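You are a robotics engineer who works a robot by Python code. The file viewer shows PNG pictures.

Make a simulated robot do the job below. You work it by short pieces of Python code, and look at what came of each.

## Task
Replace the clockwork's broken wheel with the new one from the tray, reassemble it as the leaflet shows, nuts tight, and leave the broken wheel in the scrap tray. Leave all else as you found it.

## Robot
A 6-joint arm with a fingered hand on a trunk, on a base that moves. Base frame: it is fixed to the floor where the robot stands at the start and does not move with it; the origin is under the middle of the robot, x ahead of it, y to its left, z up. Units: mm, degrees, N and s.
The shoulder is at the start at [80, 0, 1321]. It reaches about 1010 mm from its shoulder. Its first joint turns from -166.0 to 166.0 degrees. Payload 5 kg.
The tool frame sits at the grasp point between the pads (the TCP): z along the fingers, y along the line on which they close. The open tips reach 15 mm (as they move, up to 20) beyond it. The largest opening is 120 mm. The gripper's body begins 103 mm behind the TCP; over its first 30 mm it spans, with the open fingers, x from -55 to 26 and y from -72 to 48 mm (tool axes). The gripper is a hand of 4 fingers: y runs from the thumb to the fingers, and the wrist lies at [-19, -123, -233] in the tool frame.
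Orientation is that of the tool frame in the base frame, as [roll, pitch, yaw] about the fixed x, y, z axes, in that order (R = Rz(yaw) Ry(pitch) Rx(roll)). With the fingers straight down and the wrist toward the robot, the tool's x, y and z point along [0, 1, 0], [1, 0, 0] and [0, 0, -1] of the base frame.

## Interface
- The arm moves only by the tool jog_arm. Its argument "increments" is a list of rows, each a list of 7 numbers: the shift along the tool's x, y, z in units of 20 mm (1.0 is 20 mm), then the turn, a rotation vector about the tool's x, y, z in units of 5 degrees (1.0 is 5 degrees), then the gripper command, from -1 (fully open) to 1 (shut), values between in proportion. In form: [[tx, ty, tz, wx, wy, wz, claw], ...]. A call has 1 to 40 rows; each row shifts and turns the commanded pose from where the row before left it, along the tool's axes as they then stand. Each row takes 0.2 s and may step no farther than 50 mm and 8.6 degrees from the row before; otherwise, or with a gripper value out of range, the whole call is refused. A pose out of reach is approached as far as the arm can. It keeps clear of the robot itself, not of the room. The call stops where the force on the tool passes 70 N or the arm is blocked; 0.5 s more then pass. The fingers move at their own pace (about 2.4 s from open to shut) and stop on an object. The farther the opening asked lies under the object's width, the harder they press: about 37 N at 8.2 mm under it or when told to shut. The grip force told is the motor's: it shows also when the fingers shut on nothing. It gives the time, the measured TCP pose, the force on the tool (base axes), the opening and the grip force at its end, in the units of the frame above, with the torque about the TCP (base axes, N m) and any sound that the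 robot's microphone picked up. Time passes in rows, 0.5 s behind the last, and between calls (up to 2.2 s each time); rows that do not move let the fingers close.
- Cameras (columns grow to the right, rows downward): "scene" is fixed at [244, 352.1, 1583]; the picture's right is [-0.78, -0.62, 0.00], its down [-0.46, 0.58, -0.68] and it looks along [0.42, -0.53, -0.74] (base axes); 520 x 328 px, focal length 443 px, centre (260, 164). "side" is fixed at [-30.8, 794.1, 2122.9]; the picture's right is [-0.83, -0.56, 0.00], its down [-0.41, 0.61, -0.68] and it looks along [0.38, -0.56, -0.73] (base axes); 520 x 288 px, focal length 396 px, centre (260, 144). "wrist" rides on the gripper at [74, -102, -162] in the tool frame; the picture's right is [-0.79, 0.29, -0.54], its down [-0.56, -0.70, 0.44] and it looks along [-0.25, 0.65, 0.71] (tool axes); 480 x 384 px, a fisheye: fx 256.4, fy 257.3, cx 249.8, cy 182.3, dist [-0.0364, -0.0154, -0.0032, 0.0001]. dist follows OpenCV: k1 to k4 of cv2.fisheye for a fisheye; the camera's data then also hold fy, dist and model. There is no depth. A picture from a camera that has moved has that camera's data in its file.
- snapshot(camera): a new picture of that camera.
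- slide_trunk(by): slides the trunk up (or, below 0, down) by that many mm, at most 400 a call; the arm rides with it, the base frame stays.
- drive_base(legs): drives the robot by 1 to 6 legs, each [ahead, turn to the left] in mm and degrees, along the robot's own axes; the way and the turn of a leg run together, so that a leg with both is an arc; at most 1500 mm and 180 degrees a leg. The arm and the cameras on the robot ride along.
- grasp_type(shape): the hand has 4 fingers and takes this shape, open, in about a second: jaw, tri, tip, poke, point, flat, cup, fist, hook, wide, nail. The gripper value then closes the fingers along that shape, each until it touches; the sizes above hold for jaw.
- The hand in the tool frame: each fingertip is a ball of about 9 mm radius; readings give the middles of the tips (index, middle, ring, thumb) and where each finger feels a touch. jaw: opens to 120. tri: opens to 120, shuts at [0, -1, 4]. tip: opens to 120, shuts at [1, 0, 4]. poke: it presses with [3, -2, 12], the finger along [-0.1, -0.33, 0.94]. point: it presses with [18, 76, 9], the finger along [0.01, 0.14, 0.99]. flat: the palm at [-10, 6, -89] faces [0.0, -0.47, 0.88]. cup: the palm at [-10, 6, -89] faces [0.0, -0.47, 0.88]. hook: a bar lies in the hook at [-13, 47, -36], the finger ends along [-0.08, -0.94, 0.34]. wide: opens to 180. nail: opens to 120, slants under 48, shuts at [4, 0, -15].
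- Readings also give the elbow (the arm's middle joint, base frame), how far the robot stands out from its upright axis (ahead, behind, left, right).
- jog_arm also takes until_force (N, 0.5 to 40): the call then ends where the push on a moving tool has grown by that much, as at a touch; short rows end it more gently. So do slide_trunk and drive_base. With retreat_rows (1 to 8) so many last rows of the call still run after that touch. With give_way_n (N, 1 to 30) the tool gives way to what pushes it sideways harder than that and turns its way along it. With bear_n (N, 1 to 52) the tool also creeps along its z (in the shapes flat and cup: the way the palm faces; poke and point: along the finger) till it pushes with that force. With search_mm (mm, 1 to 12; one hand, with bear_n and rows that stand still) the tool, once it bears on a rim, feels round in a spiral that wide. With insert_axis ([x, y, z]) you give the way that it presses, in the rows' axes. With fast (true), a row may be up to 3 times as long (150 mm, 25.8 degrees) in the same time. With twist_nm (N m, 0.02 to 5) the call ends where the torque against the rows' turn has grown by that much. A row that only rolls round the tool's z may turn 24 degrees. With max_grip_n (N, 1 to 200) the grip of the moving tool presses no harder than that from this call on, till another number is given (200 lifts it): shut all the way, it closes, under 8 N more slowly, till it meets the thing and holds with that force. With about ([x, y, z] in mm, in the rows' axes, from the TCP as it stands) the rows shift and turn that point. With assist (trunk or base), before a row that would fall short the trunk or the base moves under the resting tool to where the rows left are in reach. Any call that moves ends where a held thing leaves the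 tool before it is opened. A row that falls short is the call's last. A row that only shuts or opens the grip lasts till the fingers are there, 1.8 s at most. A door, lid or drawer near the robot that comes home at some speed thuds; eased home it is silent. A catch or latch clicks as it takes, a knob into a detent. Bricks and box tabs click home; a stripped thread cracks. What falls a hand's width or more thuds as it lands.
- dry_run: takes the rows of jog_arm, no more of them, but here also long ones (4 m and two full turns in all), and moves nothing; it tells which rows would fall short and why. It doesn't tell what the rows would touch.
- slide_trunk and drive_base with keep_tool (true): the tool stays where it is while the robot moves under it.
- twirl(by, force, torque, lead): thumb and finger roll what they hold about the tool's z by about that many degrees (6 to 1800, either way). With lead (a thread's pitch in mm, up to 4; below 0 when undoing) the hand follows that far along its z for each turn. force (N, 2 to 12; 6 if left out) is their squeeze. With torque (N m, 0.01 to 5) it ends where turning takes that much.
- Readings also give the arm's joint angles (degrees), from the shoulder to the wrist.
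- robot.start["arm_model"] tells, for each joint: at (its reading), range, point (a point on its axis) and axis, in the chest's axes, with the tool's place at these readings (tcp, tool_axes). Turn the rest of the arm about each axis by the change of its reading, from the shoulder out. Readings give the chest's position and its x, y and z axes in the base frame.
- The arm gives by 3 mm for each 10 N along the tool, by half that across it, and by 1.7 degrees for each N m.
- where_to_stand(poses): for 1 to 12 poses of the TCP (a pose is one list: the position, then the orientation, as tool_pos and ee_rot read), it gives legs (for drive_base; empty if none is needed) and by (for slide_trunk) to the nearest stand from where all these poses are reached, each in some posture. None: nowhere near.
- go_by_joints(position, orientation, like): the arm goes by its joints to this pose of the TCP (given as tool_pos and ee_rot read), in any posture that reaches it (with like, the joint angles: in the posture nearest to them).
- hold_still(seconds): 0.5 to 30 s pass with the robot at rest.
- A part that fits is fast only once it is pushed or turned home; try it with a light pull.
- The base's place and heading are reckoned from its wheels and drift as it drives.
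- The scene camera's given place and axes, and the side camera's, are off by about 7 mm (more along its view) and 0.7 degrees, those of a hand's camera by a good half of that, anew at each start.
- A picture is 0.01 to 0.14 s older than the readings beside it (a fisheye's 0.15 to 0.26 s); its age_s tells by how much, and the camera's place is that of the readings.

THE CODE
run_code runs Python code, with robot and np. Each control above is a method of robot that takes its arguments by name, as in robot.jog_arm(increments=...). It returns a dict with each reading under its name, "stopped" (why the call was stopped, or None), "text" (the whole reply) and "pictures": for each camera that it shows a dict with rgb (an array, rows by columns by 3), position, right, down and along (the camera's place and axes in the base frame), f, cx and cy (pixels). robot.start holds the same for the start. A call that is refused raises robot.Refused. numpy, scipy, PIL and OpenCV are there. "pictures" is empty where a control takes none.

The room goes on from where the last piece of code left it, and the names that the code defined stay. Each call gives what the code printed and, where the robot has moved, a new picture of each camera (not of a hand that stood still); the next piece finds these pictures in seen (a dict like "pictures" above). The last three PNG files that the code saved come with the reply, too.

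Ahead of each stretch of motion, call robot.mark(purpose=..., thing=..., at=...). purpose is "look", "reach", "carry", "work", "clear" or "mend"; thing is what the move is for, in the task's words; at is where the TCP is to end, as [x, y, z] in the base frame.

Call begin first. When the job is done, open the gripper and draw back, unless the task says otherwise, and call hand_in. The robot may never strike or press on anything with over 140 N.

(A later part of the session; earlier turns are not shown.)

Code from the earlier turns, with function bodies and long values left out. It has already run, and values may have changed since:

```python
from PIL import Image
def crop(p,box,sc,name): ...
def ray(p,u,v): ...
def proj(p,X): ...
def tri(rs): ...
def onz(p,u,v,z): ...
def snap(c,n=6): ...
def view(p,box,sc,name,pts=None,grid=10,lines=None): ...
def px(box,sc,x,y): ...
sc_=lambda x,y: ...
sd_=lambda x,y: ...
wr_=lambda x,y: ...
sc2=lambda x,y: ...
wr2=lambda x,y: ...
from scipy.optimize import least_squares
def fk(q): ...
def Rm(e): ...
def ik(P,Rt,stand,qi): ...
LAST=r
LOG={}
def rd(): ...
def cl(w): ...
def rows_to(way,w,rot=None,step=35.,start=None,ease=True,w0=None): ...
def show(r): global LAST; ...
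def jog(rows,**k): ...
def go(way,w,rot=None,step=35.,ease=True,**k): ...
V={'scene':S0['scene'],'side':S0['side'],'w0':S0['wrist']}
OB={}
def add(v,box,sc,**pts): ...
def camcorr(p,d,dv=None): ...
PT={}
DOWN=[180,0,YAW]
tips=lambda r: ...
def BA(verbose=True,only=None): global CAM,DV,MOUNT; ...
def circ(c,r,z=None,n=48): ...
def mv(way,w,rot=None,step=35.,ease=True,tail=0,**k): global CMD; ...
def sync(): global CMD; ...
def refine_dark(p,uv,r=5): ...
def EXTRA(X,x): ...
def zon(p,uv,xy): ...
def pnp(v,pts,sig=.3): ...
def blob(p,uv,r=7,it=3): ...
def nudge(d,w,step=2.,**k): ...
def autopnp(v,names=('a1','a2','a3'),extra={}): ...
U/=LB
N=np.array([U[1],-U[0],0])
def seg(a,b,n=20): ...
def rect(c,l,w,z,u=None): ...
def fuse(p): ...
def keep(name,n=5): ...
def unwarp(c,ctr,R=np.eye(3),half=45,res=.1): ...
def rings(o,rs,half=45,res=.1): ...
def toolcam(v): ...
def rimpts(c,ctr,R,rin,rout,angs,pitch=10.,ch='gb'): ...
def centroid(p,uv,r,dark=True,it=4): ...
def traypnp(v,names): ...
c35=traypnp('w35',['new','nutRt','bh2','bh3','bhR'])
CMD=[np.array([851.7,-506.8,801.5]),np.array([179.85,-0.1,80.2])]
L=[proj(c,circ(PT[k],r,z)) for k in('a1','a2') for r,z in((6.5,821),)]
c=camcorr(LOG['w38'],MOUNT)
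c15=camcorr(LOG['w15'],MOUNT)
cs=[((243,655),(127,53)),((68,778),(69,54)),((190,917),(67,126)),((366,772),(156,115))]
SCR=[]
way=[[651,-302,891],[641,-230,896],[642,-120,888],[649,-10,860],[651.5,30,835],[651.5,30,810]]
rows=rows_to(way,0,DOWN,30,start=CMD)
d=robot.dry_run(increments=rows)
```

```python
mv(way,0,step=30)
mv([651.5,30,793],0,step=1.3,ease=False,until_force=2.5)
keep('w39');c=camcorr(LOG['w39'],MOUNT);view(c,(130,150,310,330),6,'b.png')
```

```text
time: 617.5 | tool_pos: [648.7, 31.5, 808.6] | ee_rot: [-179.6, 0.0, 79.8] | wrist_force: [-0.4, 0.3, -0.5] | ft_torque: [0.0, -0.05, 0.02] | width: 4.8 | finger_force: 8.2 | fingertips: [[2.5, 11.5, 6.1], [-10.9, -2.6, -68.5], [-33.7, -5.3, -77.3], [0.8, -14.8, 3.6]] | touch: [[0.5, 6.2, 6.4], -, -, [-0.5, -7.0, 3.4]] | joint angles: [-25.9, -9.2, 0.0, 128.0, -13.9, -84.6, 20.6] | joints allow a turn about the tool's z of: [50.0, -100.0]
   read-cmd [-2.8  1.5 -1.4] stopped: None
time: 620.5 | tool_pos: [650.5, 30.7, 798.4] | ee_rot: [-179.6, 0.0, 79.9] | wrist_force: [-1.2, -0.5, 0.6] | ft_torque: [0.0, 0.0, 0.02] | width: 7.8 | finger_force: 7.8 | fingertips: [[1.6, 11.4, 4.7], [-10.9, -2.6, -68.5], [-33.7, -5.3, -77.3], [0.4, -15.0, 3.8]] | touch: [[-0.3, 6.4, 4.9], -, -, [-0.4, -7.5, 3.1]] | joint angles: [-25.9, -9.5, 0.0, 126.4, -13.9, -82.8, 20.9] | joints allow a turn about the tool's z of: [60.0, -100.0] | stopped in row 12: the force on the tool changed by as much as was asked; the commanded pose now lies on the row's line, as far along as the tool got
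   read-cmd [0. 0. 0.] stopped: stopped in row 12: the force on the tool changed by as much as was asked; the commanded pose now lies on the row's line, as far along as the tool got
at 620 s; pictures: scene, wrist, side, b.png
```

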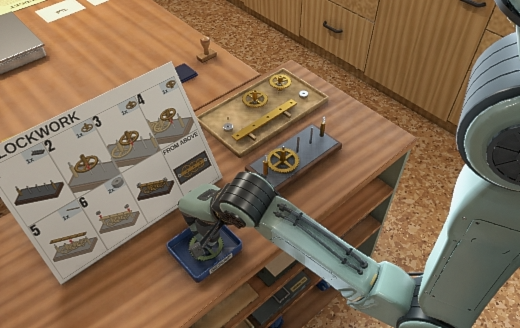

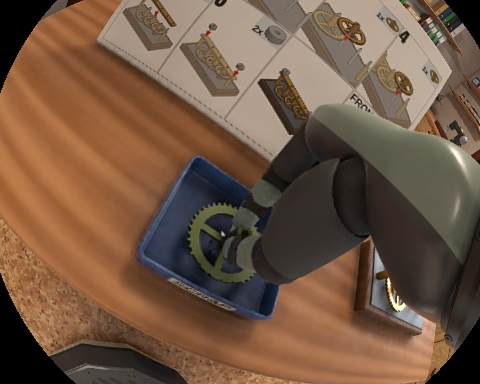

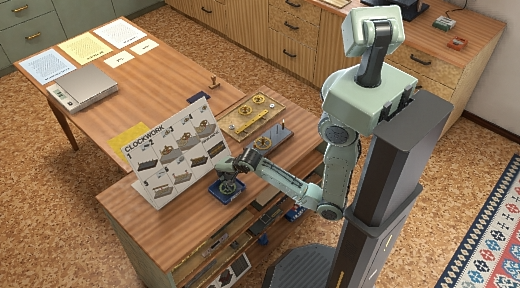

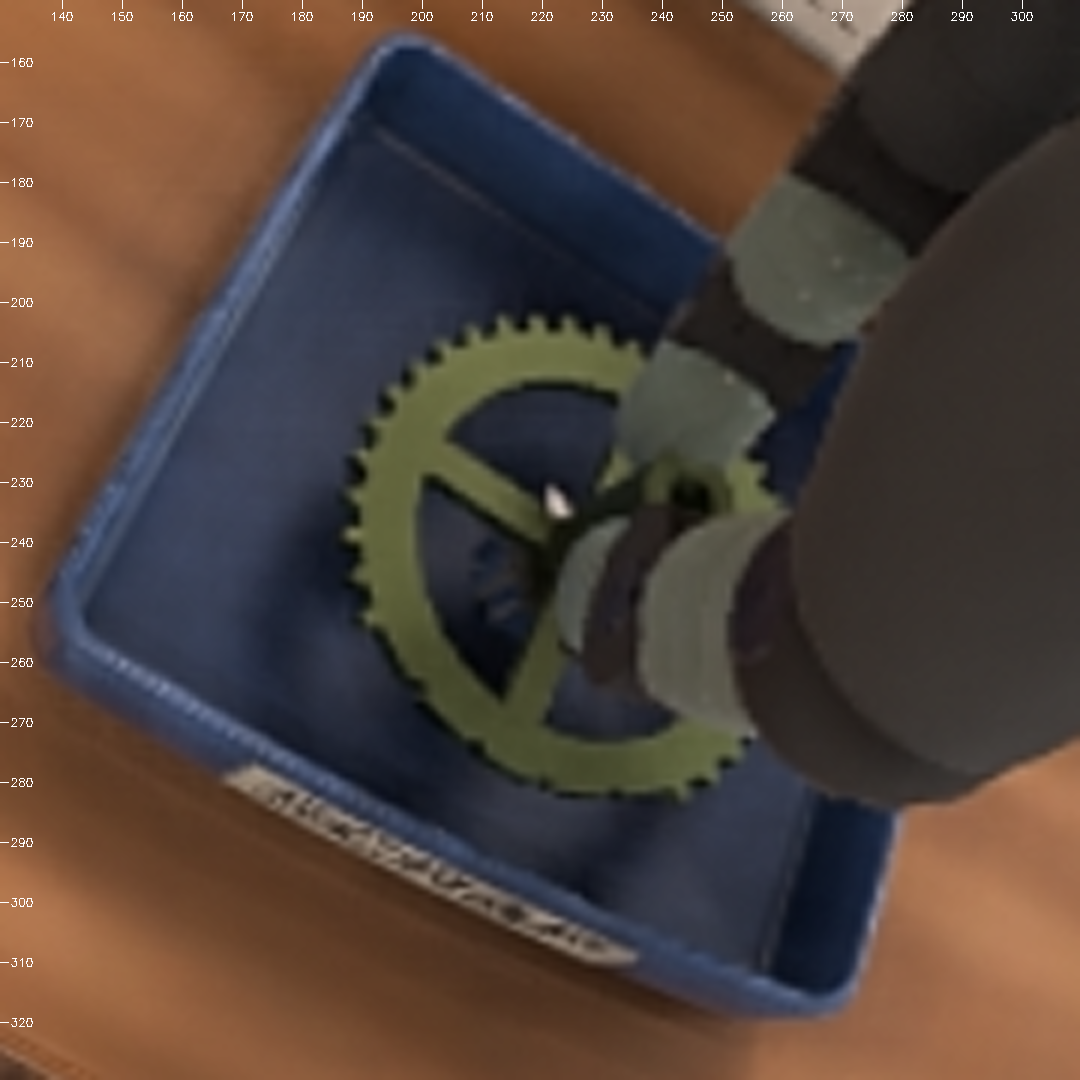

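```python
view(LOG['w39'],(90,0,460,170),3,'c.png',grid=0)
robot.mark(purpose="clear",thing="broken wheel",at=[650.5,30.7,830])
jog([[0,0,0,0,0,0,cl(26)]])
CMD=[np.array([650.8,30.5,798.2]),np.array([180.3,0,79.9])]
robot.mark(purpose="reach",thing="new wheel",at=[867.1,-407.7,801])
mv([[650.8,30.5,826],[655,0,856],[685,-140,882],[740,-260,880],[820,-365,858],[862,-403,838],[867.1,-407.7,828],[867.1,-407.7,818]],25,step=32,tail=1)
keep('w40');c=camcorr(LOG['w40'],MOUNT);print(LOG['w40']['tool'],LOG['w40']['rot'])
view(c,(60,130,380,384),4,'a.png',pts=proj(c,list(PT.values())))
```

```text
time: 622.2 | tool_pos: [650.6, 30.6, 798.2] | ee_rot: [-179.6, 0.0, 79.9] | wrist_force: [0.1, -0.2, -0.6] | mean force: [-0.3, 0.11, 0.39] | ft_torque: [-0.01, -0.03, 0.01] | width: 26.2 | finger_force: 0.0 | fingertips: [[1.2, 23.3, 5.3], [-11.1, -4.1, -57.2], [-33.0, -8.6, -65.5], [-0.1, -23.0, 4.1]] | joint angles: [-25.9, -9.5, 0.0, 126.4, -13.9, -82.8, 20.9] | joints allow a turn about the tool's z of: [60.0, -100.0]
time: 626.7 | tool_pos: [867.6, -406.8, 818.0] | ee_rot: [-179.9, 0.1, 80.0] | wrist_force: [0.3, 0.0, -0.2] | ft_torque: [0.02, -0.01, -0.02] | width: 25.4 | finger_force: 0.0 | fingertips: [[0.8, 22.7, 5.0], [-12.3, -5.2, -56.1], [-33.0, -8.6, -65.5], [-0.1, -23.0, 4.1]] | joint angles: [24.0, 38.0, 0.0, 63.2, 16.8, -68.2, -28.2] | joints allow a turn about the tool's z of: [100.0, -40.0]
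   read-cmd [0.5 0.9 0. ] stopped: None
[ 867.37565311 -406.58330368  818.23232176] [-1.79838250e+02  4.20042595e-02  8.00373941e+01]
at 627 s; pictures: scene, wrist, side, c.png, a.png
```

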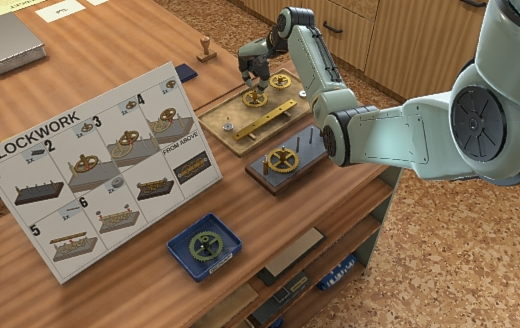

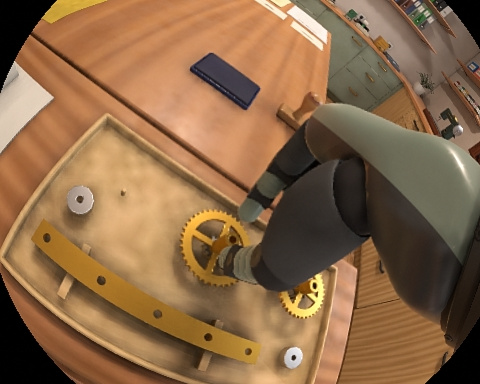

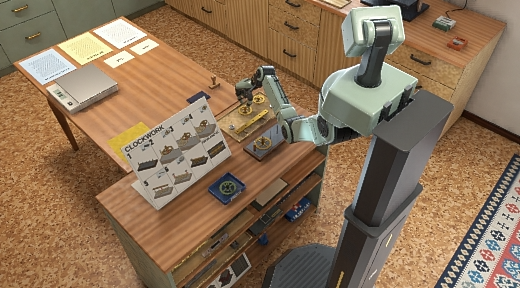

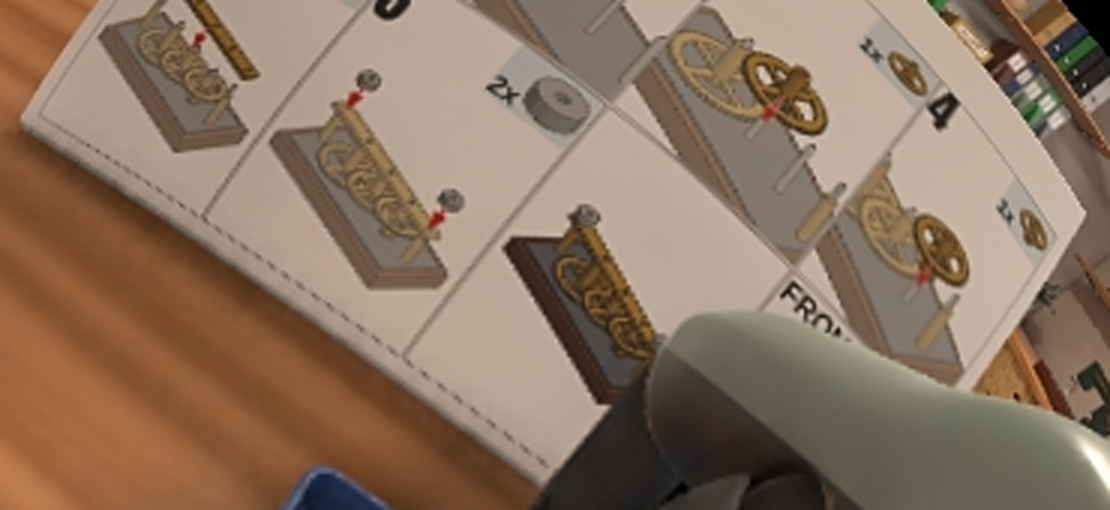

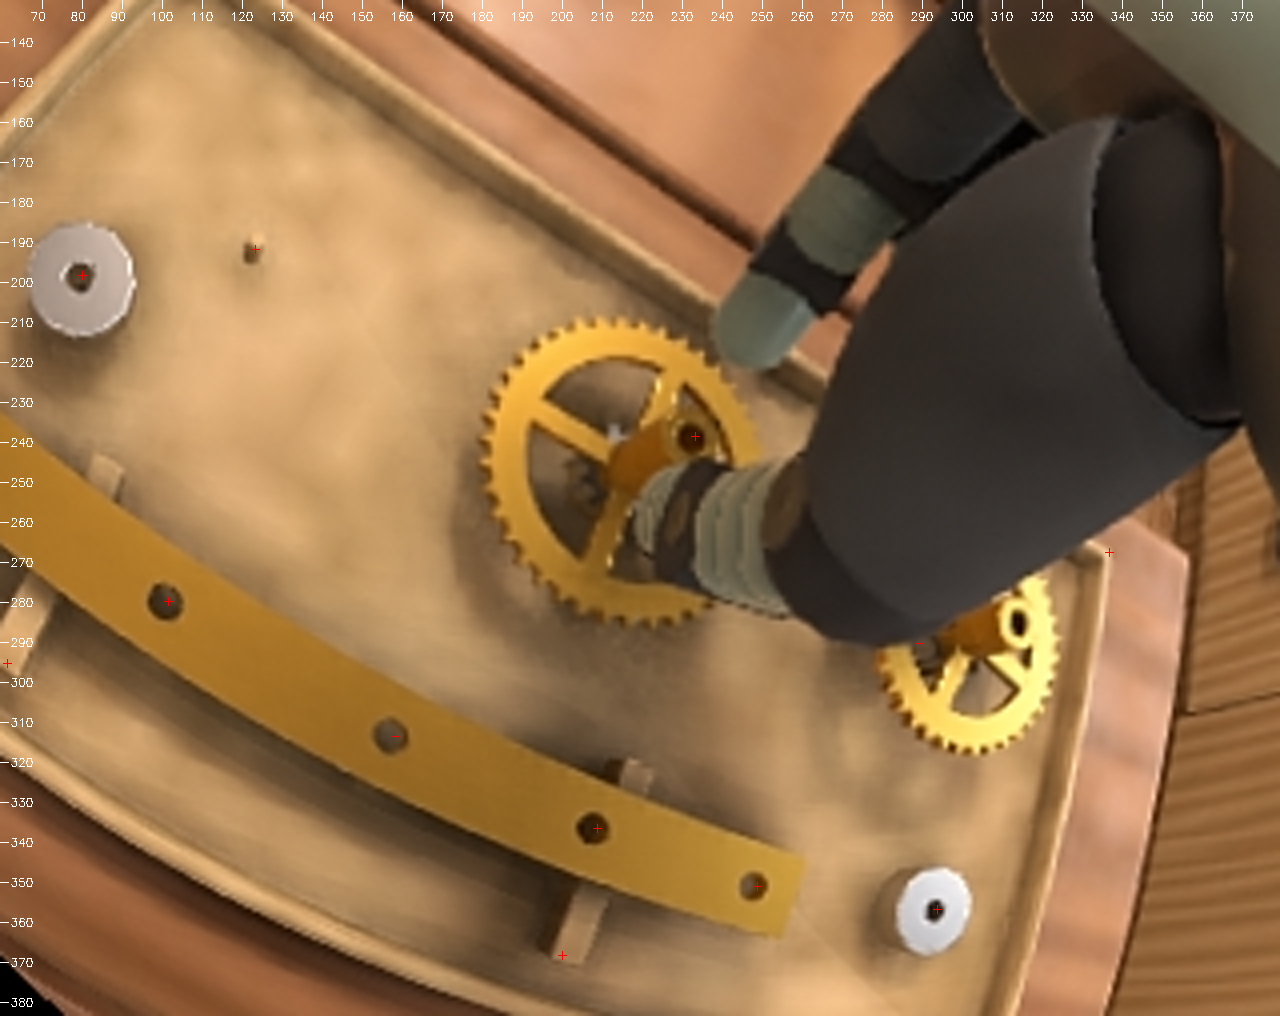

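```python
add('w40',(60,130),4,new=(690,437),nutLt=(80,277),nutRt=(934,910),bh1=(165,602),bh2=(391,736),bh3=(592,829),bhR=(753,886),w3t=(1018,623))
V['w35']=LOG['w35'];OB[('w3t','w35')]=px((180,190),10,620,427)
for k in ['new','nutRt','bh2','bh3','bhR']:
    p=c35;uv=proj(p,PT[k])[0];s=256/np.linalg.norm(PT[k]-p['position'])
    OB[(k,'w35')]=tuple(blob(p,uv,r=4*s+2.8,it=5) if k.startswith('bh') else centroid(p,uv,r=(4.7 if k=='new' else 6.5)*s))
BA(only=['new','w3t','pinR','nutRt','nutLt','bhL','bhR'])
true=LOG['w40']['tool']+DV['w40'][:3];print(true)
tgt=PT['new']-1.1*U+0.3*N;tgt[2]=800.5;print(tgt)
```

```text
bhL [ 809.8 -263.6  774.3] [0.6 0.5 0.9]
bhR [ 777.1 -457.1  774.3] [0.4 0.5 0.9]
new [ 867.4 -406.8  802.4] [0.5 0.4 0.9]
nutLt [ 854.4 -276.2  771.8] [0.5 0.4 0.9]
nutRt [ 774.5 -515.4  771.9] [0.4 0.5 0.9]
pinR [ 851.5 -505.5  762.3] [0.6 0.6 0.9]
w3t [ 850.9 -504.4  802.8] [0.7 0.9 1.4]
mount [ 4.4   3.26  3.87  0.09  0.07 -0.2 ] [0.52 0.52 0.68 0.08 0.08 0.07] cost 98.4 317
{'w32': [-0.11, 0.34, 0.22, 0.08, -0.01, 0.02], 'w27': [-0.1, 0.1, -0.55, 0.04, -0.01, -0.02], 'w40': [0.25, -0.56, 0.73, 0.03, -0.01, 0.01], 'w35': [0.14, 0.58, -0.38, -0.02, -0.02, 0.0]}
{'w0': {'trNR': [0.7, -1.2]}, 'w1': {'trNR': [1.4, -0.5], 'trNL': [-0.2, -0.8]}, 'w5': {'trNR': [0.1, 1.1]}, 'w8': {'plNL': [-0.3, 0.7]}, 'w13': {'rL': [0.7, 0.7]}, 'w32': {'pinL': [-0.1, -0.7]}, 'tipw2': array([-2. ,  2.4]), 'tipw3': array([-0.1,  1. ])}
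[ 867.62213363 -407.13907428  818.9638377 ]
[ 867.51189259 -407.90952505  800.5       ]
at 627 s; pictures: none, as the robot has not moved
```

```python
CMD=[np.array([867.5,-407.2,818.6]),np.array([180.1,0.05,80.0])]
mv([867.5,-408.0,800.3],23,step=3,ease=False,tail=1,until_force=3)
keep('w41');c=traypnp('w41',['nutLt','bh1','bh2','bh3','bhR']);print(LOG['w41']['rot'])
view(c,(180,190,280,290),10,'a.png',lines=[proj(c,circ(PT['new'],6.5))],pts=proj(c,tips(LAST)[[0,3]]))
```

```text
time: 628.5 | tool_pos: [867.8, -407.7, 799.6] | ee_rot: [-179.9, 0.2, 80.1] | wrist_force: [-0.4, 0.2, 0.5] | ft_torque: [-0.04, -0.01, 0.01] | width: 21.3 | finger_force: 0.1 | fingertips: [[0.5, 20.5, 4.8], [-10.9, -4.1, -55.6], [-33.0, -8.2, -66.1], [-0.4, -22.2, 3.8]] | joint angles: [24.1, 37.9, 0.0, 60.4, 17.2, -65.4, -29.2] | joints allow a turn about the tool's z of: [100.0, -40.0]
   read-cmd [ 0.3  0.3 -0.7] stopped: None
pnp w41 dv [ 0.58 -0.22  1.48  0.04  0.05 -0.04] true [ 868.  -408.3  801.4] res [[-0.1, -0.1], [-0.1, -0.2], [0.3, 0.0], [0.1, 0.1], [-0.0, 0.1]]
[-1.79934756e+02  1.59480312e-01  8.01102710e+01]
at 628 s; pictures: scene, wrist, side, a.png
```

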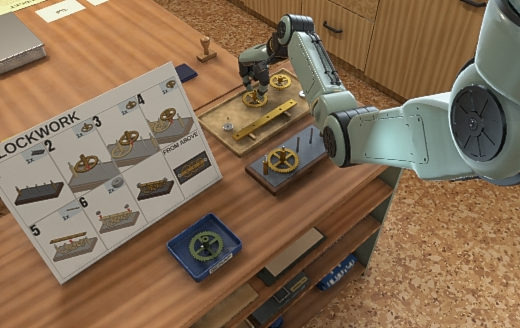

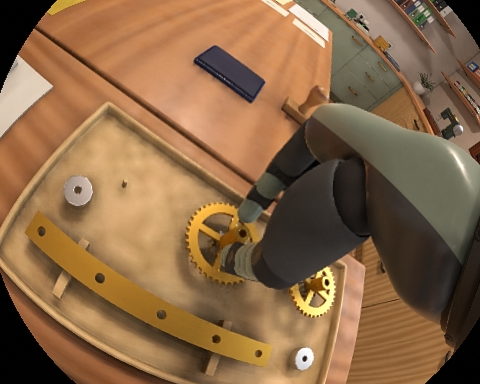

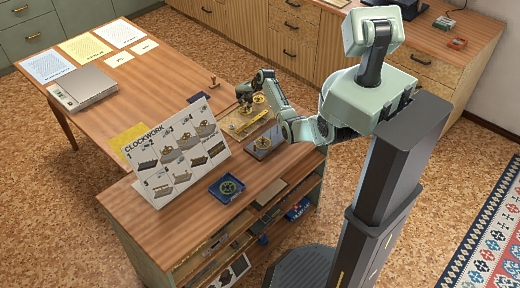

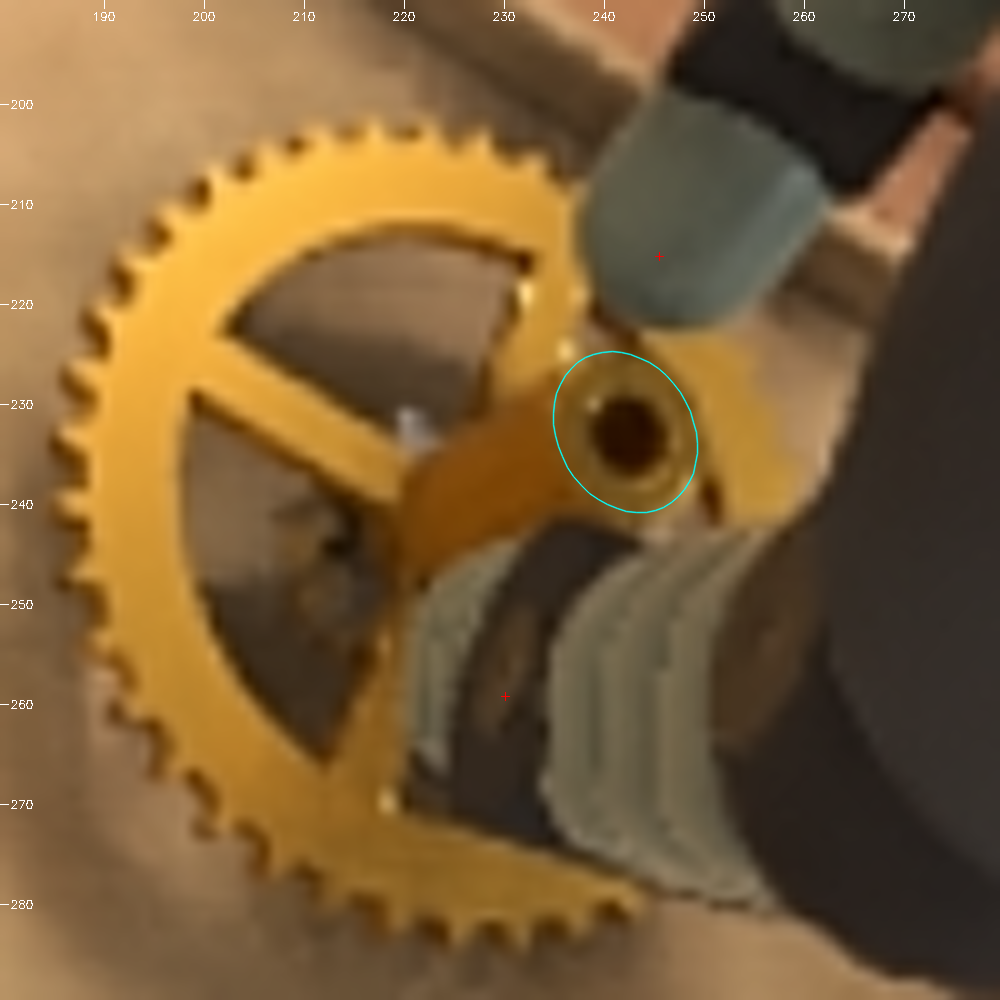

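```python
robot.mark(purpose="work",thing="new wheel",at=[867.6,-408,801])
r=jog([[0,0,0,0,0,0,1]]*2,max_grip_n=8)
keep('w42')
if LAST['finger_force']>5 and abs(LAST['fingertips'][0][1]-LAST['fingertips'][3][1])>23:
    robot.mark(purpose="carry",thing="new wheel",at=[652.6,-310.2,820])
    mv([867.5,-408.0,820],0,step=4,ease=False,until_force=5)
    mv([[858,-404,842],[780,-368,878],[690,-326,892],[655,-311,892],[652.6,-310.2,884]],0,step=25,tail=1)
    keep('w43');c=camcorr(LOG['w43'],MOUNT);print(LOG['w43']['tool'],LOG['w43']['rot'])
    view(c,(60,140,340,345),4,'c.png',pts=proj(c,[np.r_[PT[k][:2],830] for k in('a1','a2','a3')]+[PT[k] for k in('plNL','plNR','plFL','nutL','nutR')]))
    a=[unwarp(toolcam(v),[1.1,0,23.6]) for v in('w41','w42','w43')]
    Image.fromarray(np.concatenate([rings(x,[26.5,36.8])[50:850,50:850] for x in a[1:]],1)).save('a.png')
```

```text
time: 630.2 | tool_pos: [867.7, -407.8, 799.4] | ee_rot: [-179.9, 0.2, 80.0] | wrist_force: [-0.6, 0.1, -0.4] | mean force: [0.12, -0.11, -0.06] | ft_torque: [0.01, 0.03, -0.01] | width: 9.6 | finger_force: 8.2 | fingertips: [[1.9, 14.4, 4.5], [-11.3, -4.3, -66.2], [-32.6, -6.4, -72.5], [0.0, -12.4, 3.3]] | touch: [[0.0, 9.4, 5.3], -, -, [1.4, -4.7, 3.7]] | joint angles: [24.1, 37.8, 0.0, 60.4, 17.2, -65.4, -29.2] | joints allow a turn about the tool's z of: [100.0, -40.0]
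time: 631.5 | tool_pos: [867.9, -407.6, 819.7] | ee_rot: [-179.9, 0.2, 80.0] | wrist_force: [0.4, -0.3, -0.9] | ft_torque: [0.01, 0.02, 0.04] | width: 9.5 | finger_force: 7.9 | fingertips: [[1.9, 14.4, 4.5], [-11.6, -2.8, -69.3], [-32.4, -5.9, -78.2], [0.0, -12.4, 3.3]] | touch: [[1.5, 8.7, 4.6], -, -, [2.2, -4.5, 4.0]] | joint angles: [24.0, 37.9, 0.0, 63.4, 16.7, -68.3, -28.2] | joints allow a turn about the tool's z of: [100.0, -40.0]
   read-cmd [ 0.4  0.4 -0.3] stopped: None
time: 634.5 | tool_pos: [652.3, -311.7, 884.0] | ee_rot: [-179.9, 0.2, 80.1] | wrist_force: [-0.1, 0.0, -1.6] | ft_torque: [-0.03, 0.03, -0.02] | width: 6.8 | finger_force: 7.7 | fingertips: [[1.4, 13.4, 5.0], [-11.6, -2.8, -69.3], [-32.7, -4.7, -77.7], [0.7, -12.9, 3.3]] | touch: [[0.1, 7.8, 4.8], -, -, [1.1, -5.2, 3.8]] | joint angles: [31.4, 10.2, 0.0, 120.1, 19.7, -97.8, -25.6] | joints allow a turn about the tool's z of: [90.0, -40.0]
   read-cmd [-0.3 -1.5  0. ] stopped: None
[ 652.08332746 -311.41172713  884.40143784] [-1.79970298e+02  1.59832157e-01  8.00703747e+01]
at 635 s; pictures: scene, wrist, side, c.png, a.png
```

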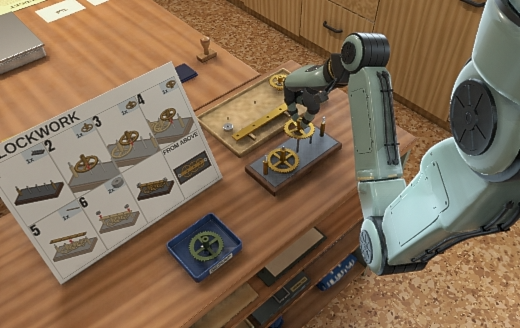

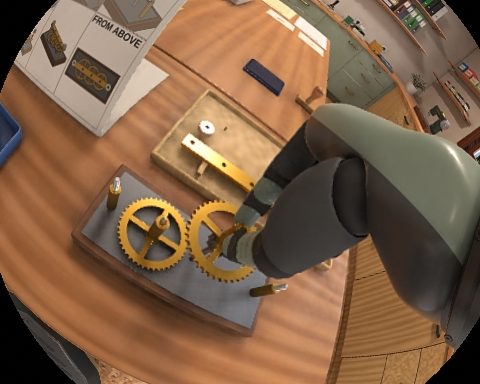

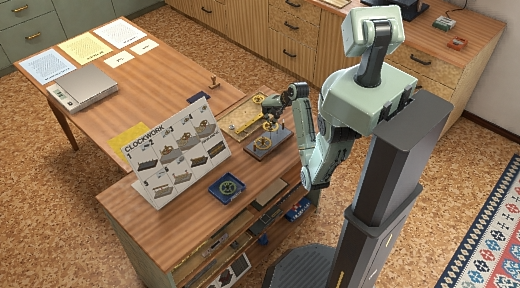

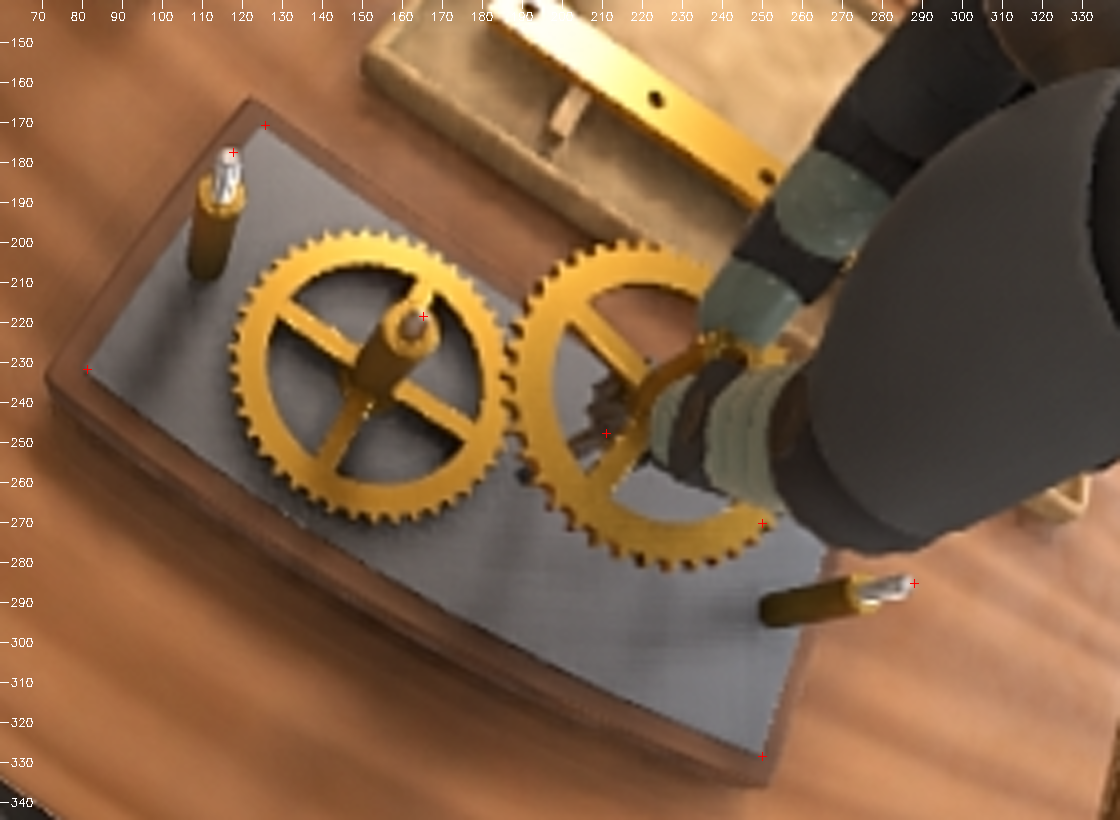

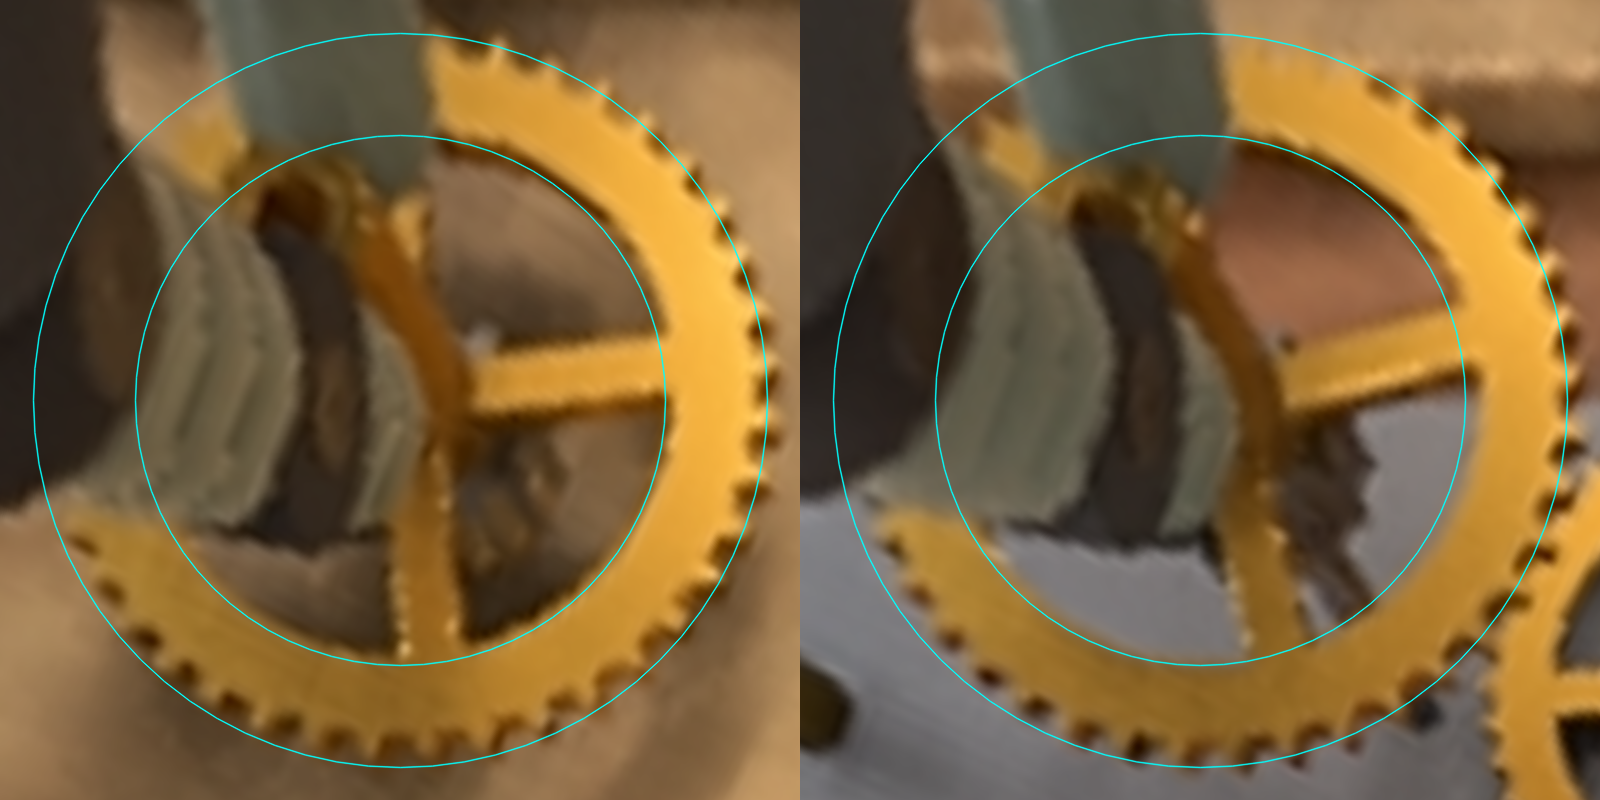

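```python
def fitrim(v,ctr,rin,rout,angs,pitch=9.):
    A=rimpts(toolcam(v),ctr,np.eye(3),rin,rout,angs,pitch);a=np.radians(angs);rows=[];b=[]
    for j in(0,1):
        for t,r in zip(a,A[:,j]):
            if np.isfinite(r): rows.append([np.cos(t),np.sin(t),j==0,j==1]);b.append(r)
    M=np.array(rows,float);b=np.array(b)
    r=least_squares(lambda x:M@x-b,[0,0,rin,rout],loss='soft_l1',f_scale=.15);return r.x.round(2),np.std(r.fun).round(2),A
angs=np.r_[np.arange(-130,-100,9.),np.arange(-60,-8,9.),np.arange(27,75,9.)]
R_={}
for v in('w41','w42','w43'):
    x,s,A=fitrim(v,[1.1,0,23.6],26.5,35.8,angs);R_[v]=A;print(v,x,s)
for v in('w42','w43'):
    d=np.nanmean(R_[v]-R_['w41'],1);M=np.c_[np.cos(np.radians(angs)),np.sin(np.radians(angs)),np.ones(len(angs))];k=np.isfinite(d)
    print(v,np.linalg.lstsq(M[k],d[k],rcond=None)[0].round(2),d.round(1))
a=[unwarp(toolcam(v),[1.1,0,-1.2],half=12,res=.025) for v in('w41','w42','w43')]
Image.fromarray(np.concatenate([rings(x,[2.9,6.5],12,.025)[200:760,200:760] for x in a],1)).save('a.png')
view(LOG['w43'],(190,222,235,267),20,'b.png',lines=[proj(camcorr(LOG['w43'],MOUNT),circ(PT['a2'],2.2,z)) for z in(776.3,828)])
c43=pnp('w43',{'plNL':px((60,140),4,85,370),'plNR':px((60,140),4,760,755),'plFL':px((60,140),4,262,126),'bh1':blob(c,proj(c,PT['bh1'])[0],5.5),'bh2':blob(c,proj(c,PT['bh2'])[0],5),tuple(np.r_[PT['a1'][:2],821]):px((60,140),4,411,329)})
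```

```text
w41 [ 0.25 -1.63 27.34 35.04] 0.26
w42 [ 0.48  0.86 27.03 34.9 ] 0.27
w43 [ 1.24  0.23 27.34 34.51] 0.27
code71:14: RuntimeWarning: Mean of empty slice
  d=np.nanmean(R_[v]-R_['w41'],1);M=np.c_[np.cos(np.radians(angs)),np.sin(np.radians(angs)),np.ones(len(angs))];k=np.isfinite(d)
w42 [ 0.5   2.45 -0.42] [ nan -3.1 -2.5 -2.6 -2.6 -2.3 -1.8 -1.3 -1.  -0.5  1.5  1.7  1.7  1.8
  1.9  1.7]
w43 [ 1.19  1.85 -0.35] [ nan -3.1 -2.2 -1.9 -1.3 -1.3 -0.9 -0.7  0.3  0.3  1.7  1.9  1.9  1.8
  1.8  1.6]
pnp w43 dv [ 0.3  -0.38  0.3  -0.02 -0.03 -0.03] true [ 652.4 -311.8  884.7] res [[0.1, -0.1], [0.1, 0.4], [0.2, -0.0], [0.5, 0.3], [-3.0, -2.6], [0.0, 0.1]]
at 635 s; pictures: a.png, b.png
```

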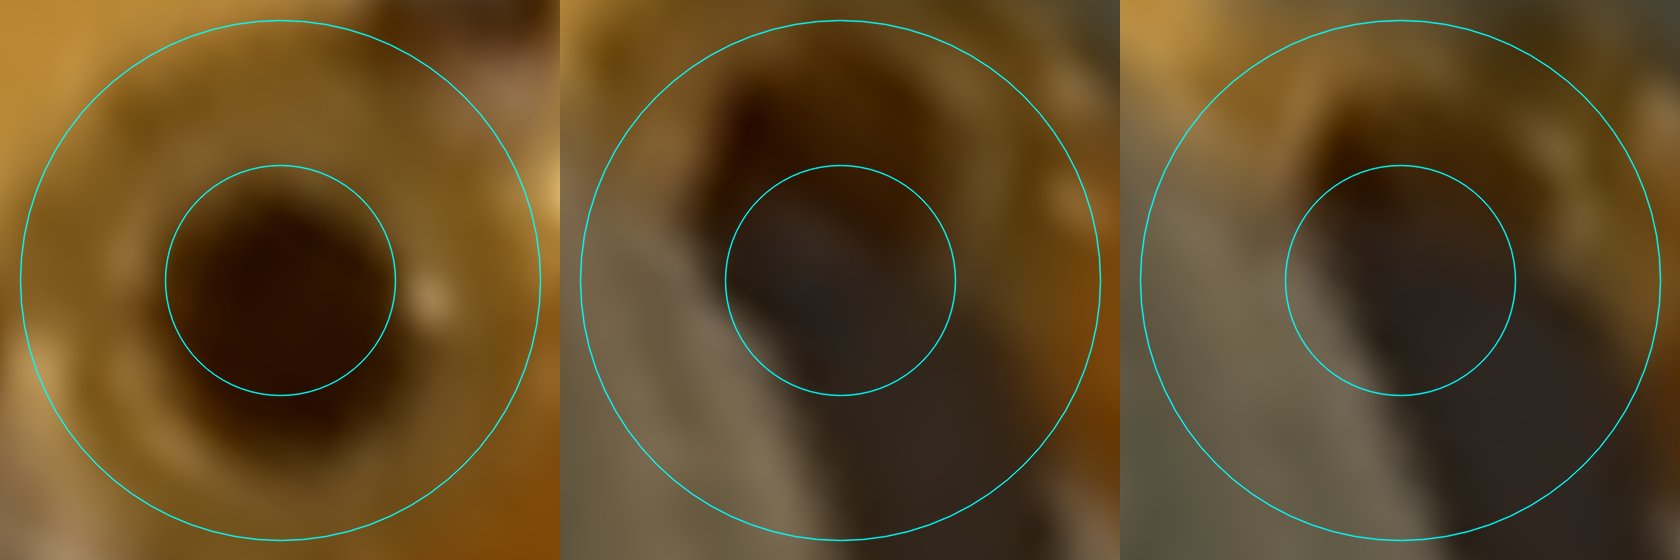

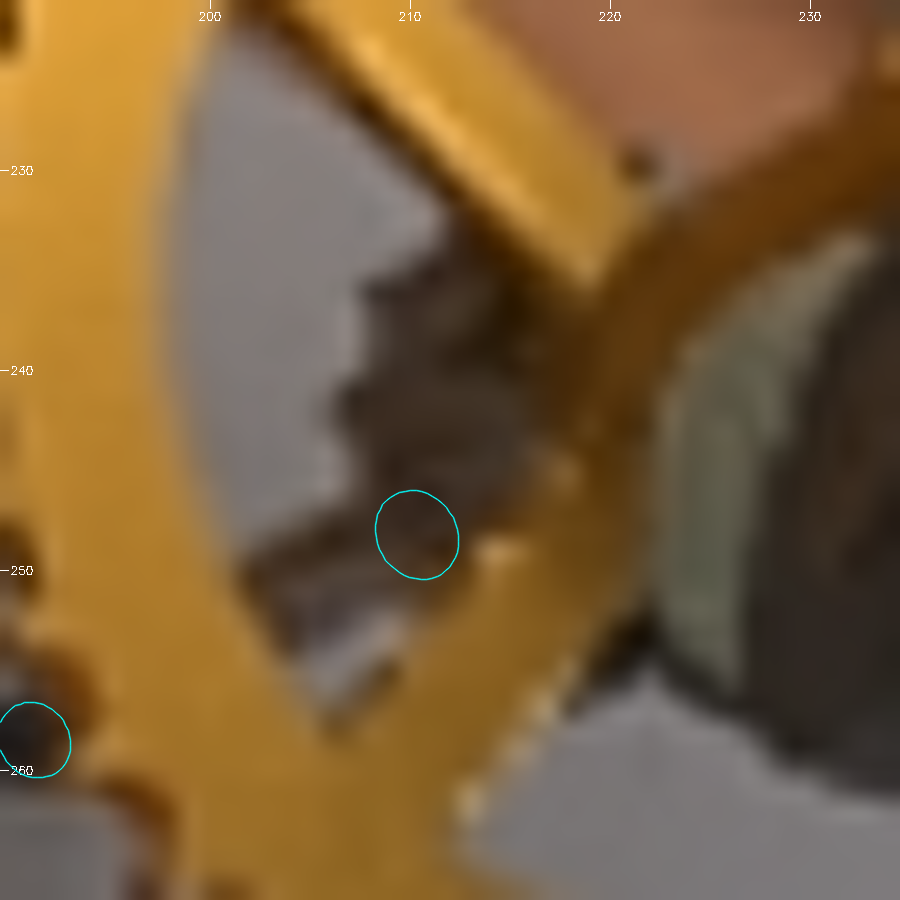

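```python
CMD=[np.array([652.45,-311.3,884.5]),np.array([180.0,0.16,80.05])]
RW=[180,0.16,80.05]
mv([[652.1,-311.6,882],[652.1,-311.6,864]],0,rot=RW,step=1.3,ease=False,until_force=2.5)
keep('w44');c=camcorr(LOG['w44'],MOUNT);print(LOG['w44']['tool'],LOG['w44']['rot'])
view(c,(180,190,280,290),10,'a.png',lines=[proj(c,circ(PT['a2'],2.2,z)) for z in(776.3,828)])
print(fitrim('w44',[1.1,0,23.6],26.5,35.8,angs)[:2])
```

```text
time: 638.1 | tool_pos: [652.4, -309.7, 861.4] | ee_rot: [-179.9, 0.2, 80.0] | wrist_force: [0.5, 0.6, -0.8] | ft_torque: [0.01, -0.01, 0.03] | width: 6.8 | finger_force: 8.1 | fingertips: [[1.4, 13.4, 5.0], [-11.6, -2.8, -69.3], [-32.7, -4.7, -77.7], [-0.2, -12.7, 4.2]] | touch: [[1.2, 7.9, 5.4], -, -, [0.6, -5.5, 4.1]] | joint angles: [31.3, 8.4, 0.0, 118.1, 19.5, -94.3, -26.7] | joints allow a turn about the tool's z of: [90.0, -50.0]
   read-cmd [ 0.3  1.9 -2.6] stopped: None
[ 652.42556532 -310.78673716  861.39853137] [-1.79918519e+02  1.11921306e-01  7.99650511e+01]
(array([ 0.72,  0.38, 27.32, 34.56]), np.float64(0.23))
at 638 s; pictures: scene, wrist, side, a.png
```

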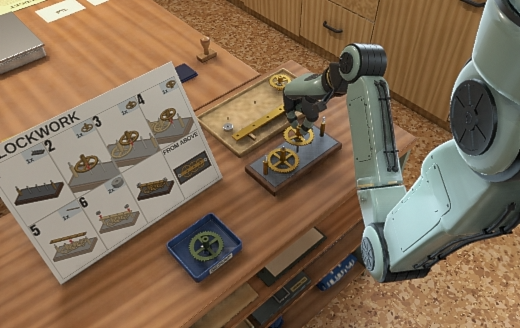

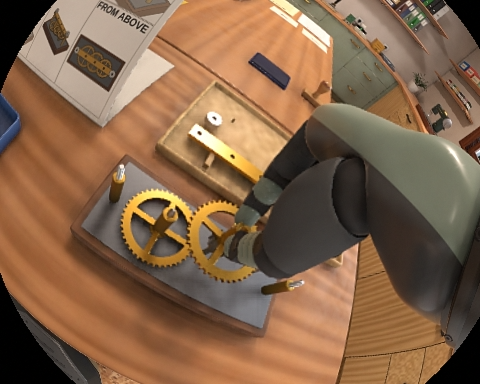

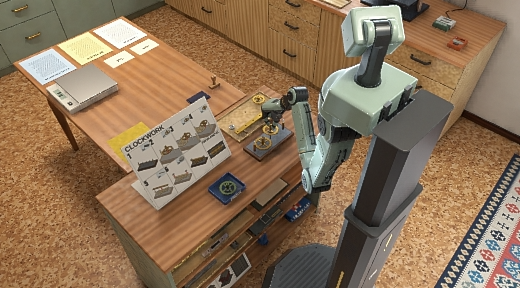

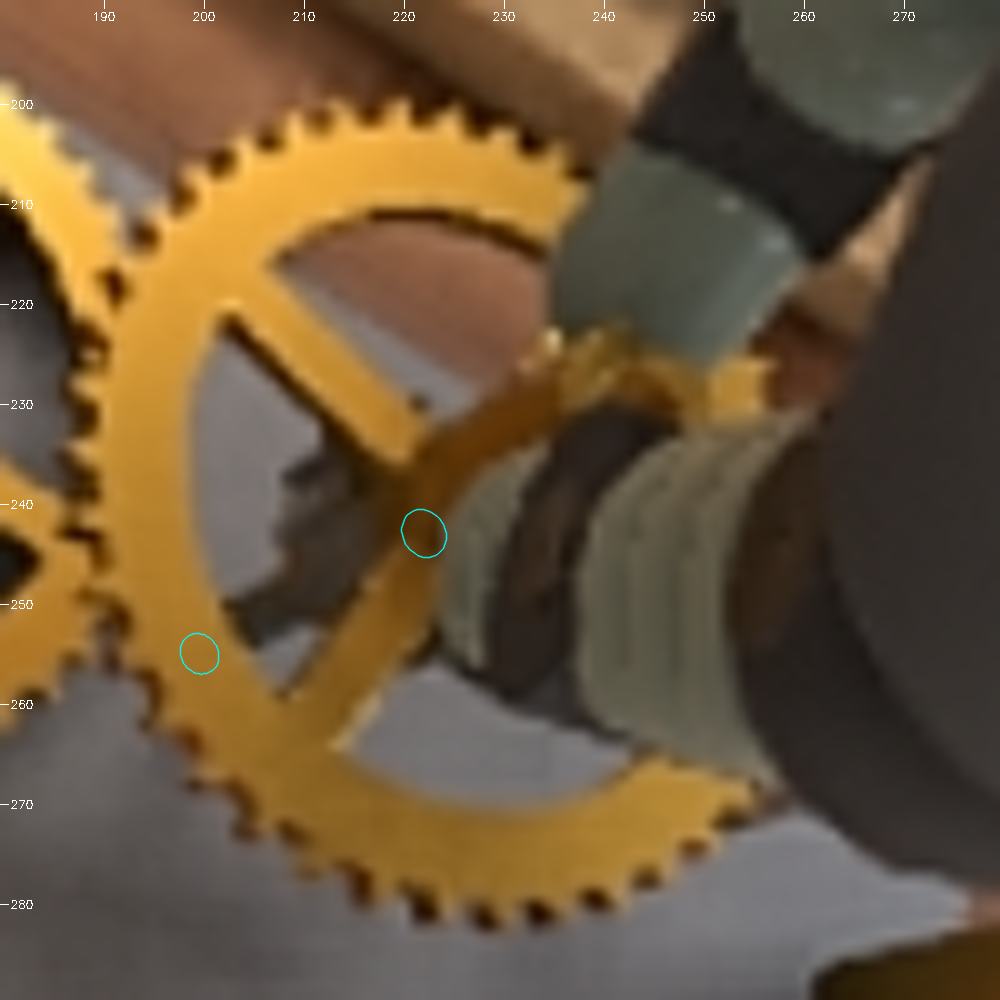

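```python
CMD=[np.array([652.3,-311.0,862.0]),np.array(RW)]
mv([[651.6,-310.5,850],[651.5,-310.5,836]],0,rot=RW,step=2.6,ease=False,until_force=3)
if LAST['stopped'] is None: mv([651.5,-310.5,813],0,rot=RW,step=1.2,ease=False,until_force=3)
keep('w45');c=camcorr(LOG['w45'],MOUNT);print(LOG['w45']['tool'],LOG['w45']['rot'])
view(c,(120,150,290,310),7,'a.png',lines=[proj(c,circ(PT['a2'],6.5,821)),proj(c,circ(PT['a1'],6.5,821))])
print(fitrim('w45',[1.1,0,23.6],26.5,35.8,angs)[:2])
```

```text
time: 640.6 | tool_pos: [650.7, -309.5, 836.0] | ee_rot: [-179.9, 0.1, 80.0] | wrist_force: [1.3, -0.1, -1.5] | ft_torque: [0.01, -0.04, 0.0] | width: 6.8 | finger_force: 7.7 | fingertips: [[1.4, 13.4, 5.0], [-11.6, -2.8, -69.3], [-32.7, -4.7, -77.7], [-0.2, -12.7, 4.2]] | touch: [[1.0, 7.7, 4.8], -, -, [0.7, -5.5, 3.9]] | joint angles: [31.4, 6.5, 0.0, 115.7, 19.6, -90.2, -28.2] | joints allow a turn about the tool's z of: [100.0, -60.0]
   read-cmd [-0.8  1.   0. ] stopped: None
time: 644.9 | tool_pos: [650.9, -311.0, 819.2] | ee_rot: [-179.9, 0.2, 80.0] | wrist_force: [1.3, 1.3, -0.4] | ft_torque: [-0.02, -0.03, 0.01] | width: 9.7 | finger_force: 8.3 | fingertips: [[1.4, 13.4, 5.0], [-11.6, -2.8, -69.3], [-32.7, -4.7, -77.7], [0.5, -12.6, 3.0]] | touch: [[1.2, 8.1, 4.9], -, -, [0.5, -5.8, 3.2]] | joint angles: [31.5, 5.7, 0.0, 113.7, 19.6, -87.6, -29.3] | joints allow a turn about the tool's z of: [100.0, -60.0] | stopped in row 19: the force on the tool changed by as much as was asked; the commanded pose now lies on the row's line, as far along as the tool got
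   read-cmd [0. 0. 0.] stopped: stopped in row 19: the force on the tool changed by as much as was asked; the commanded pose now lies on the row's line, as far along as the tool got
[ 651.40184652 -310.9999894   819.32682661] [-1.79958568e+02  1.56682986e-01  8.00517871e+01]
(array([ 0.55,  0.98, 27.62, 34.84]), np.float64(0.33))
at 645 s; pictures: scene, wrist, side, a.png
```

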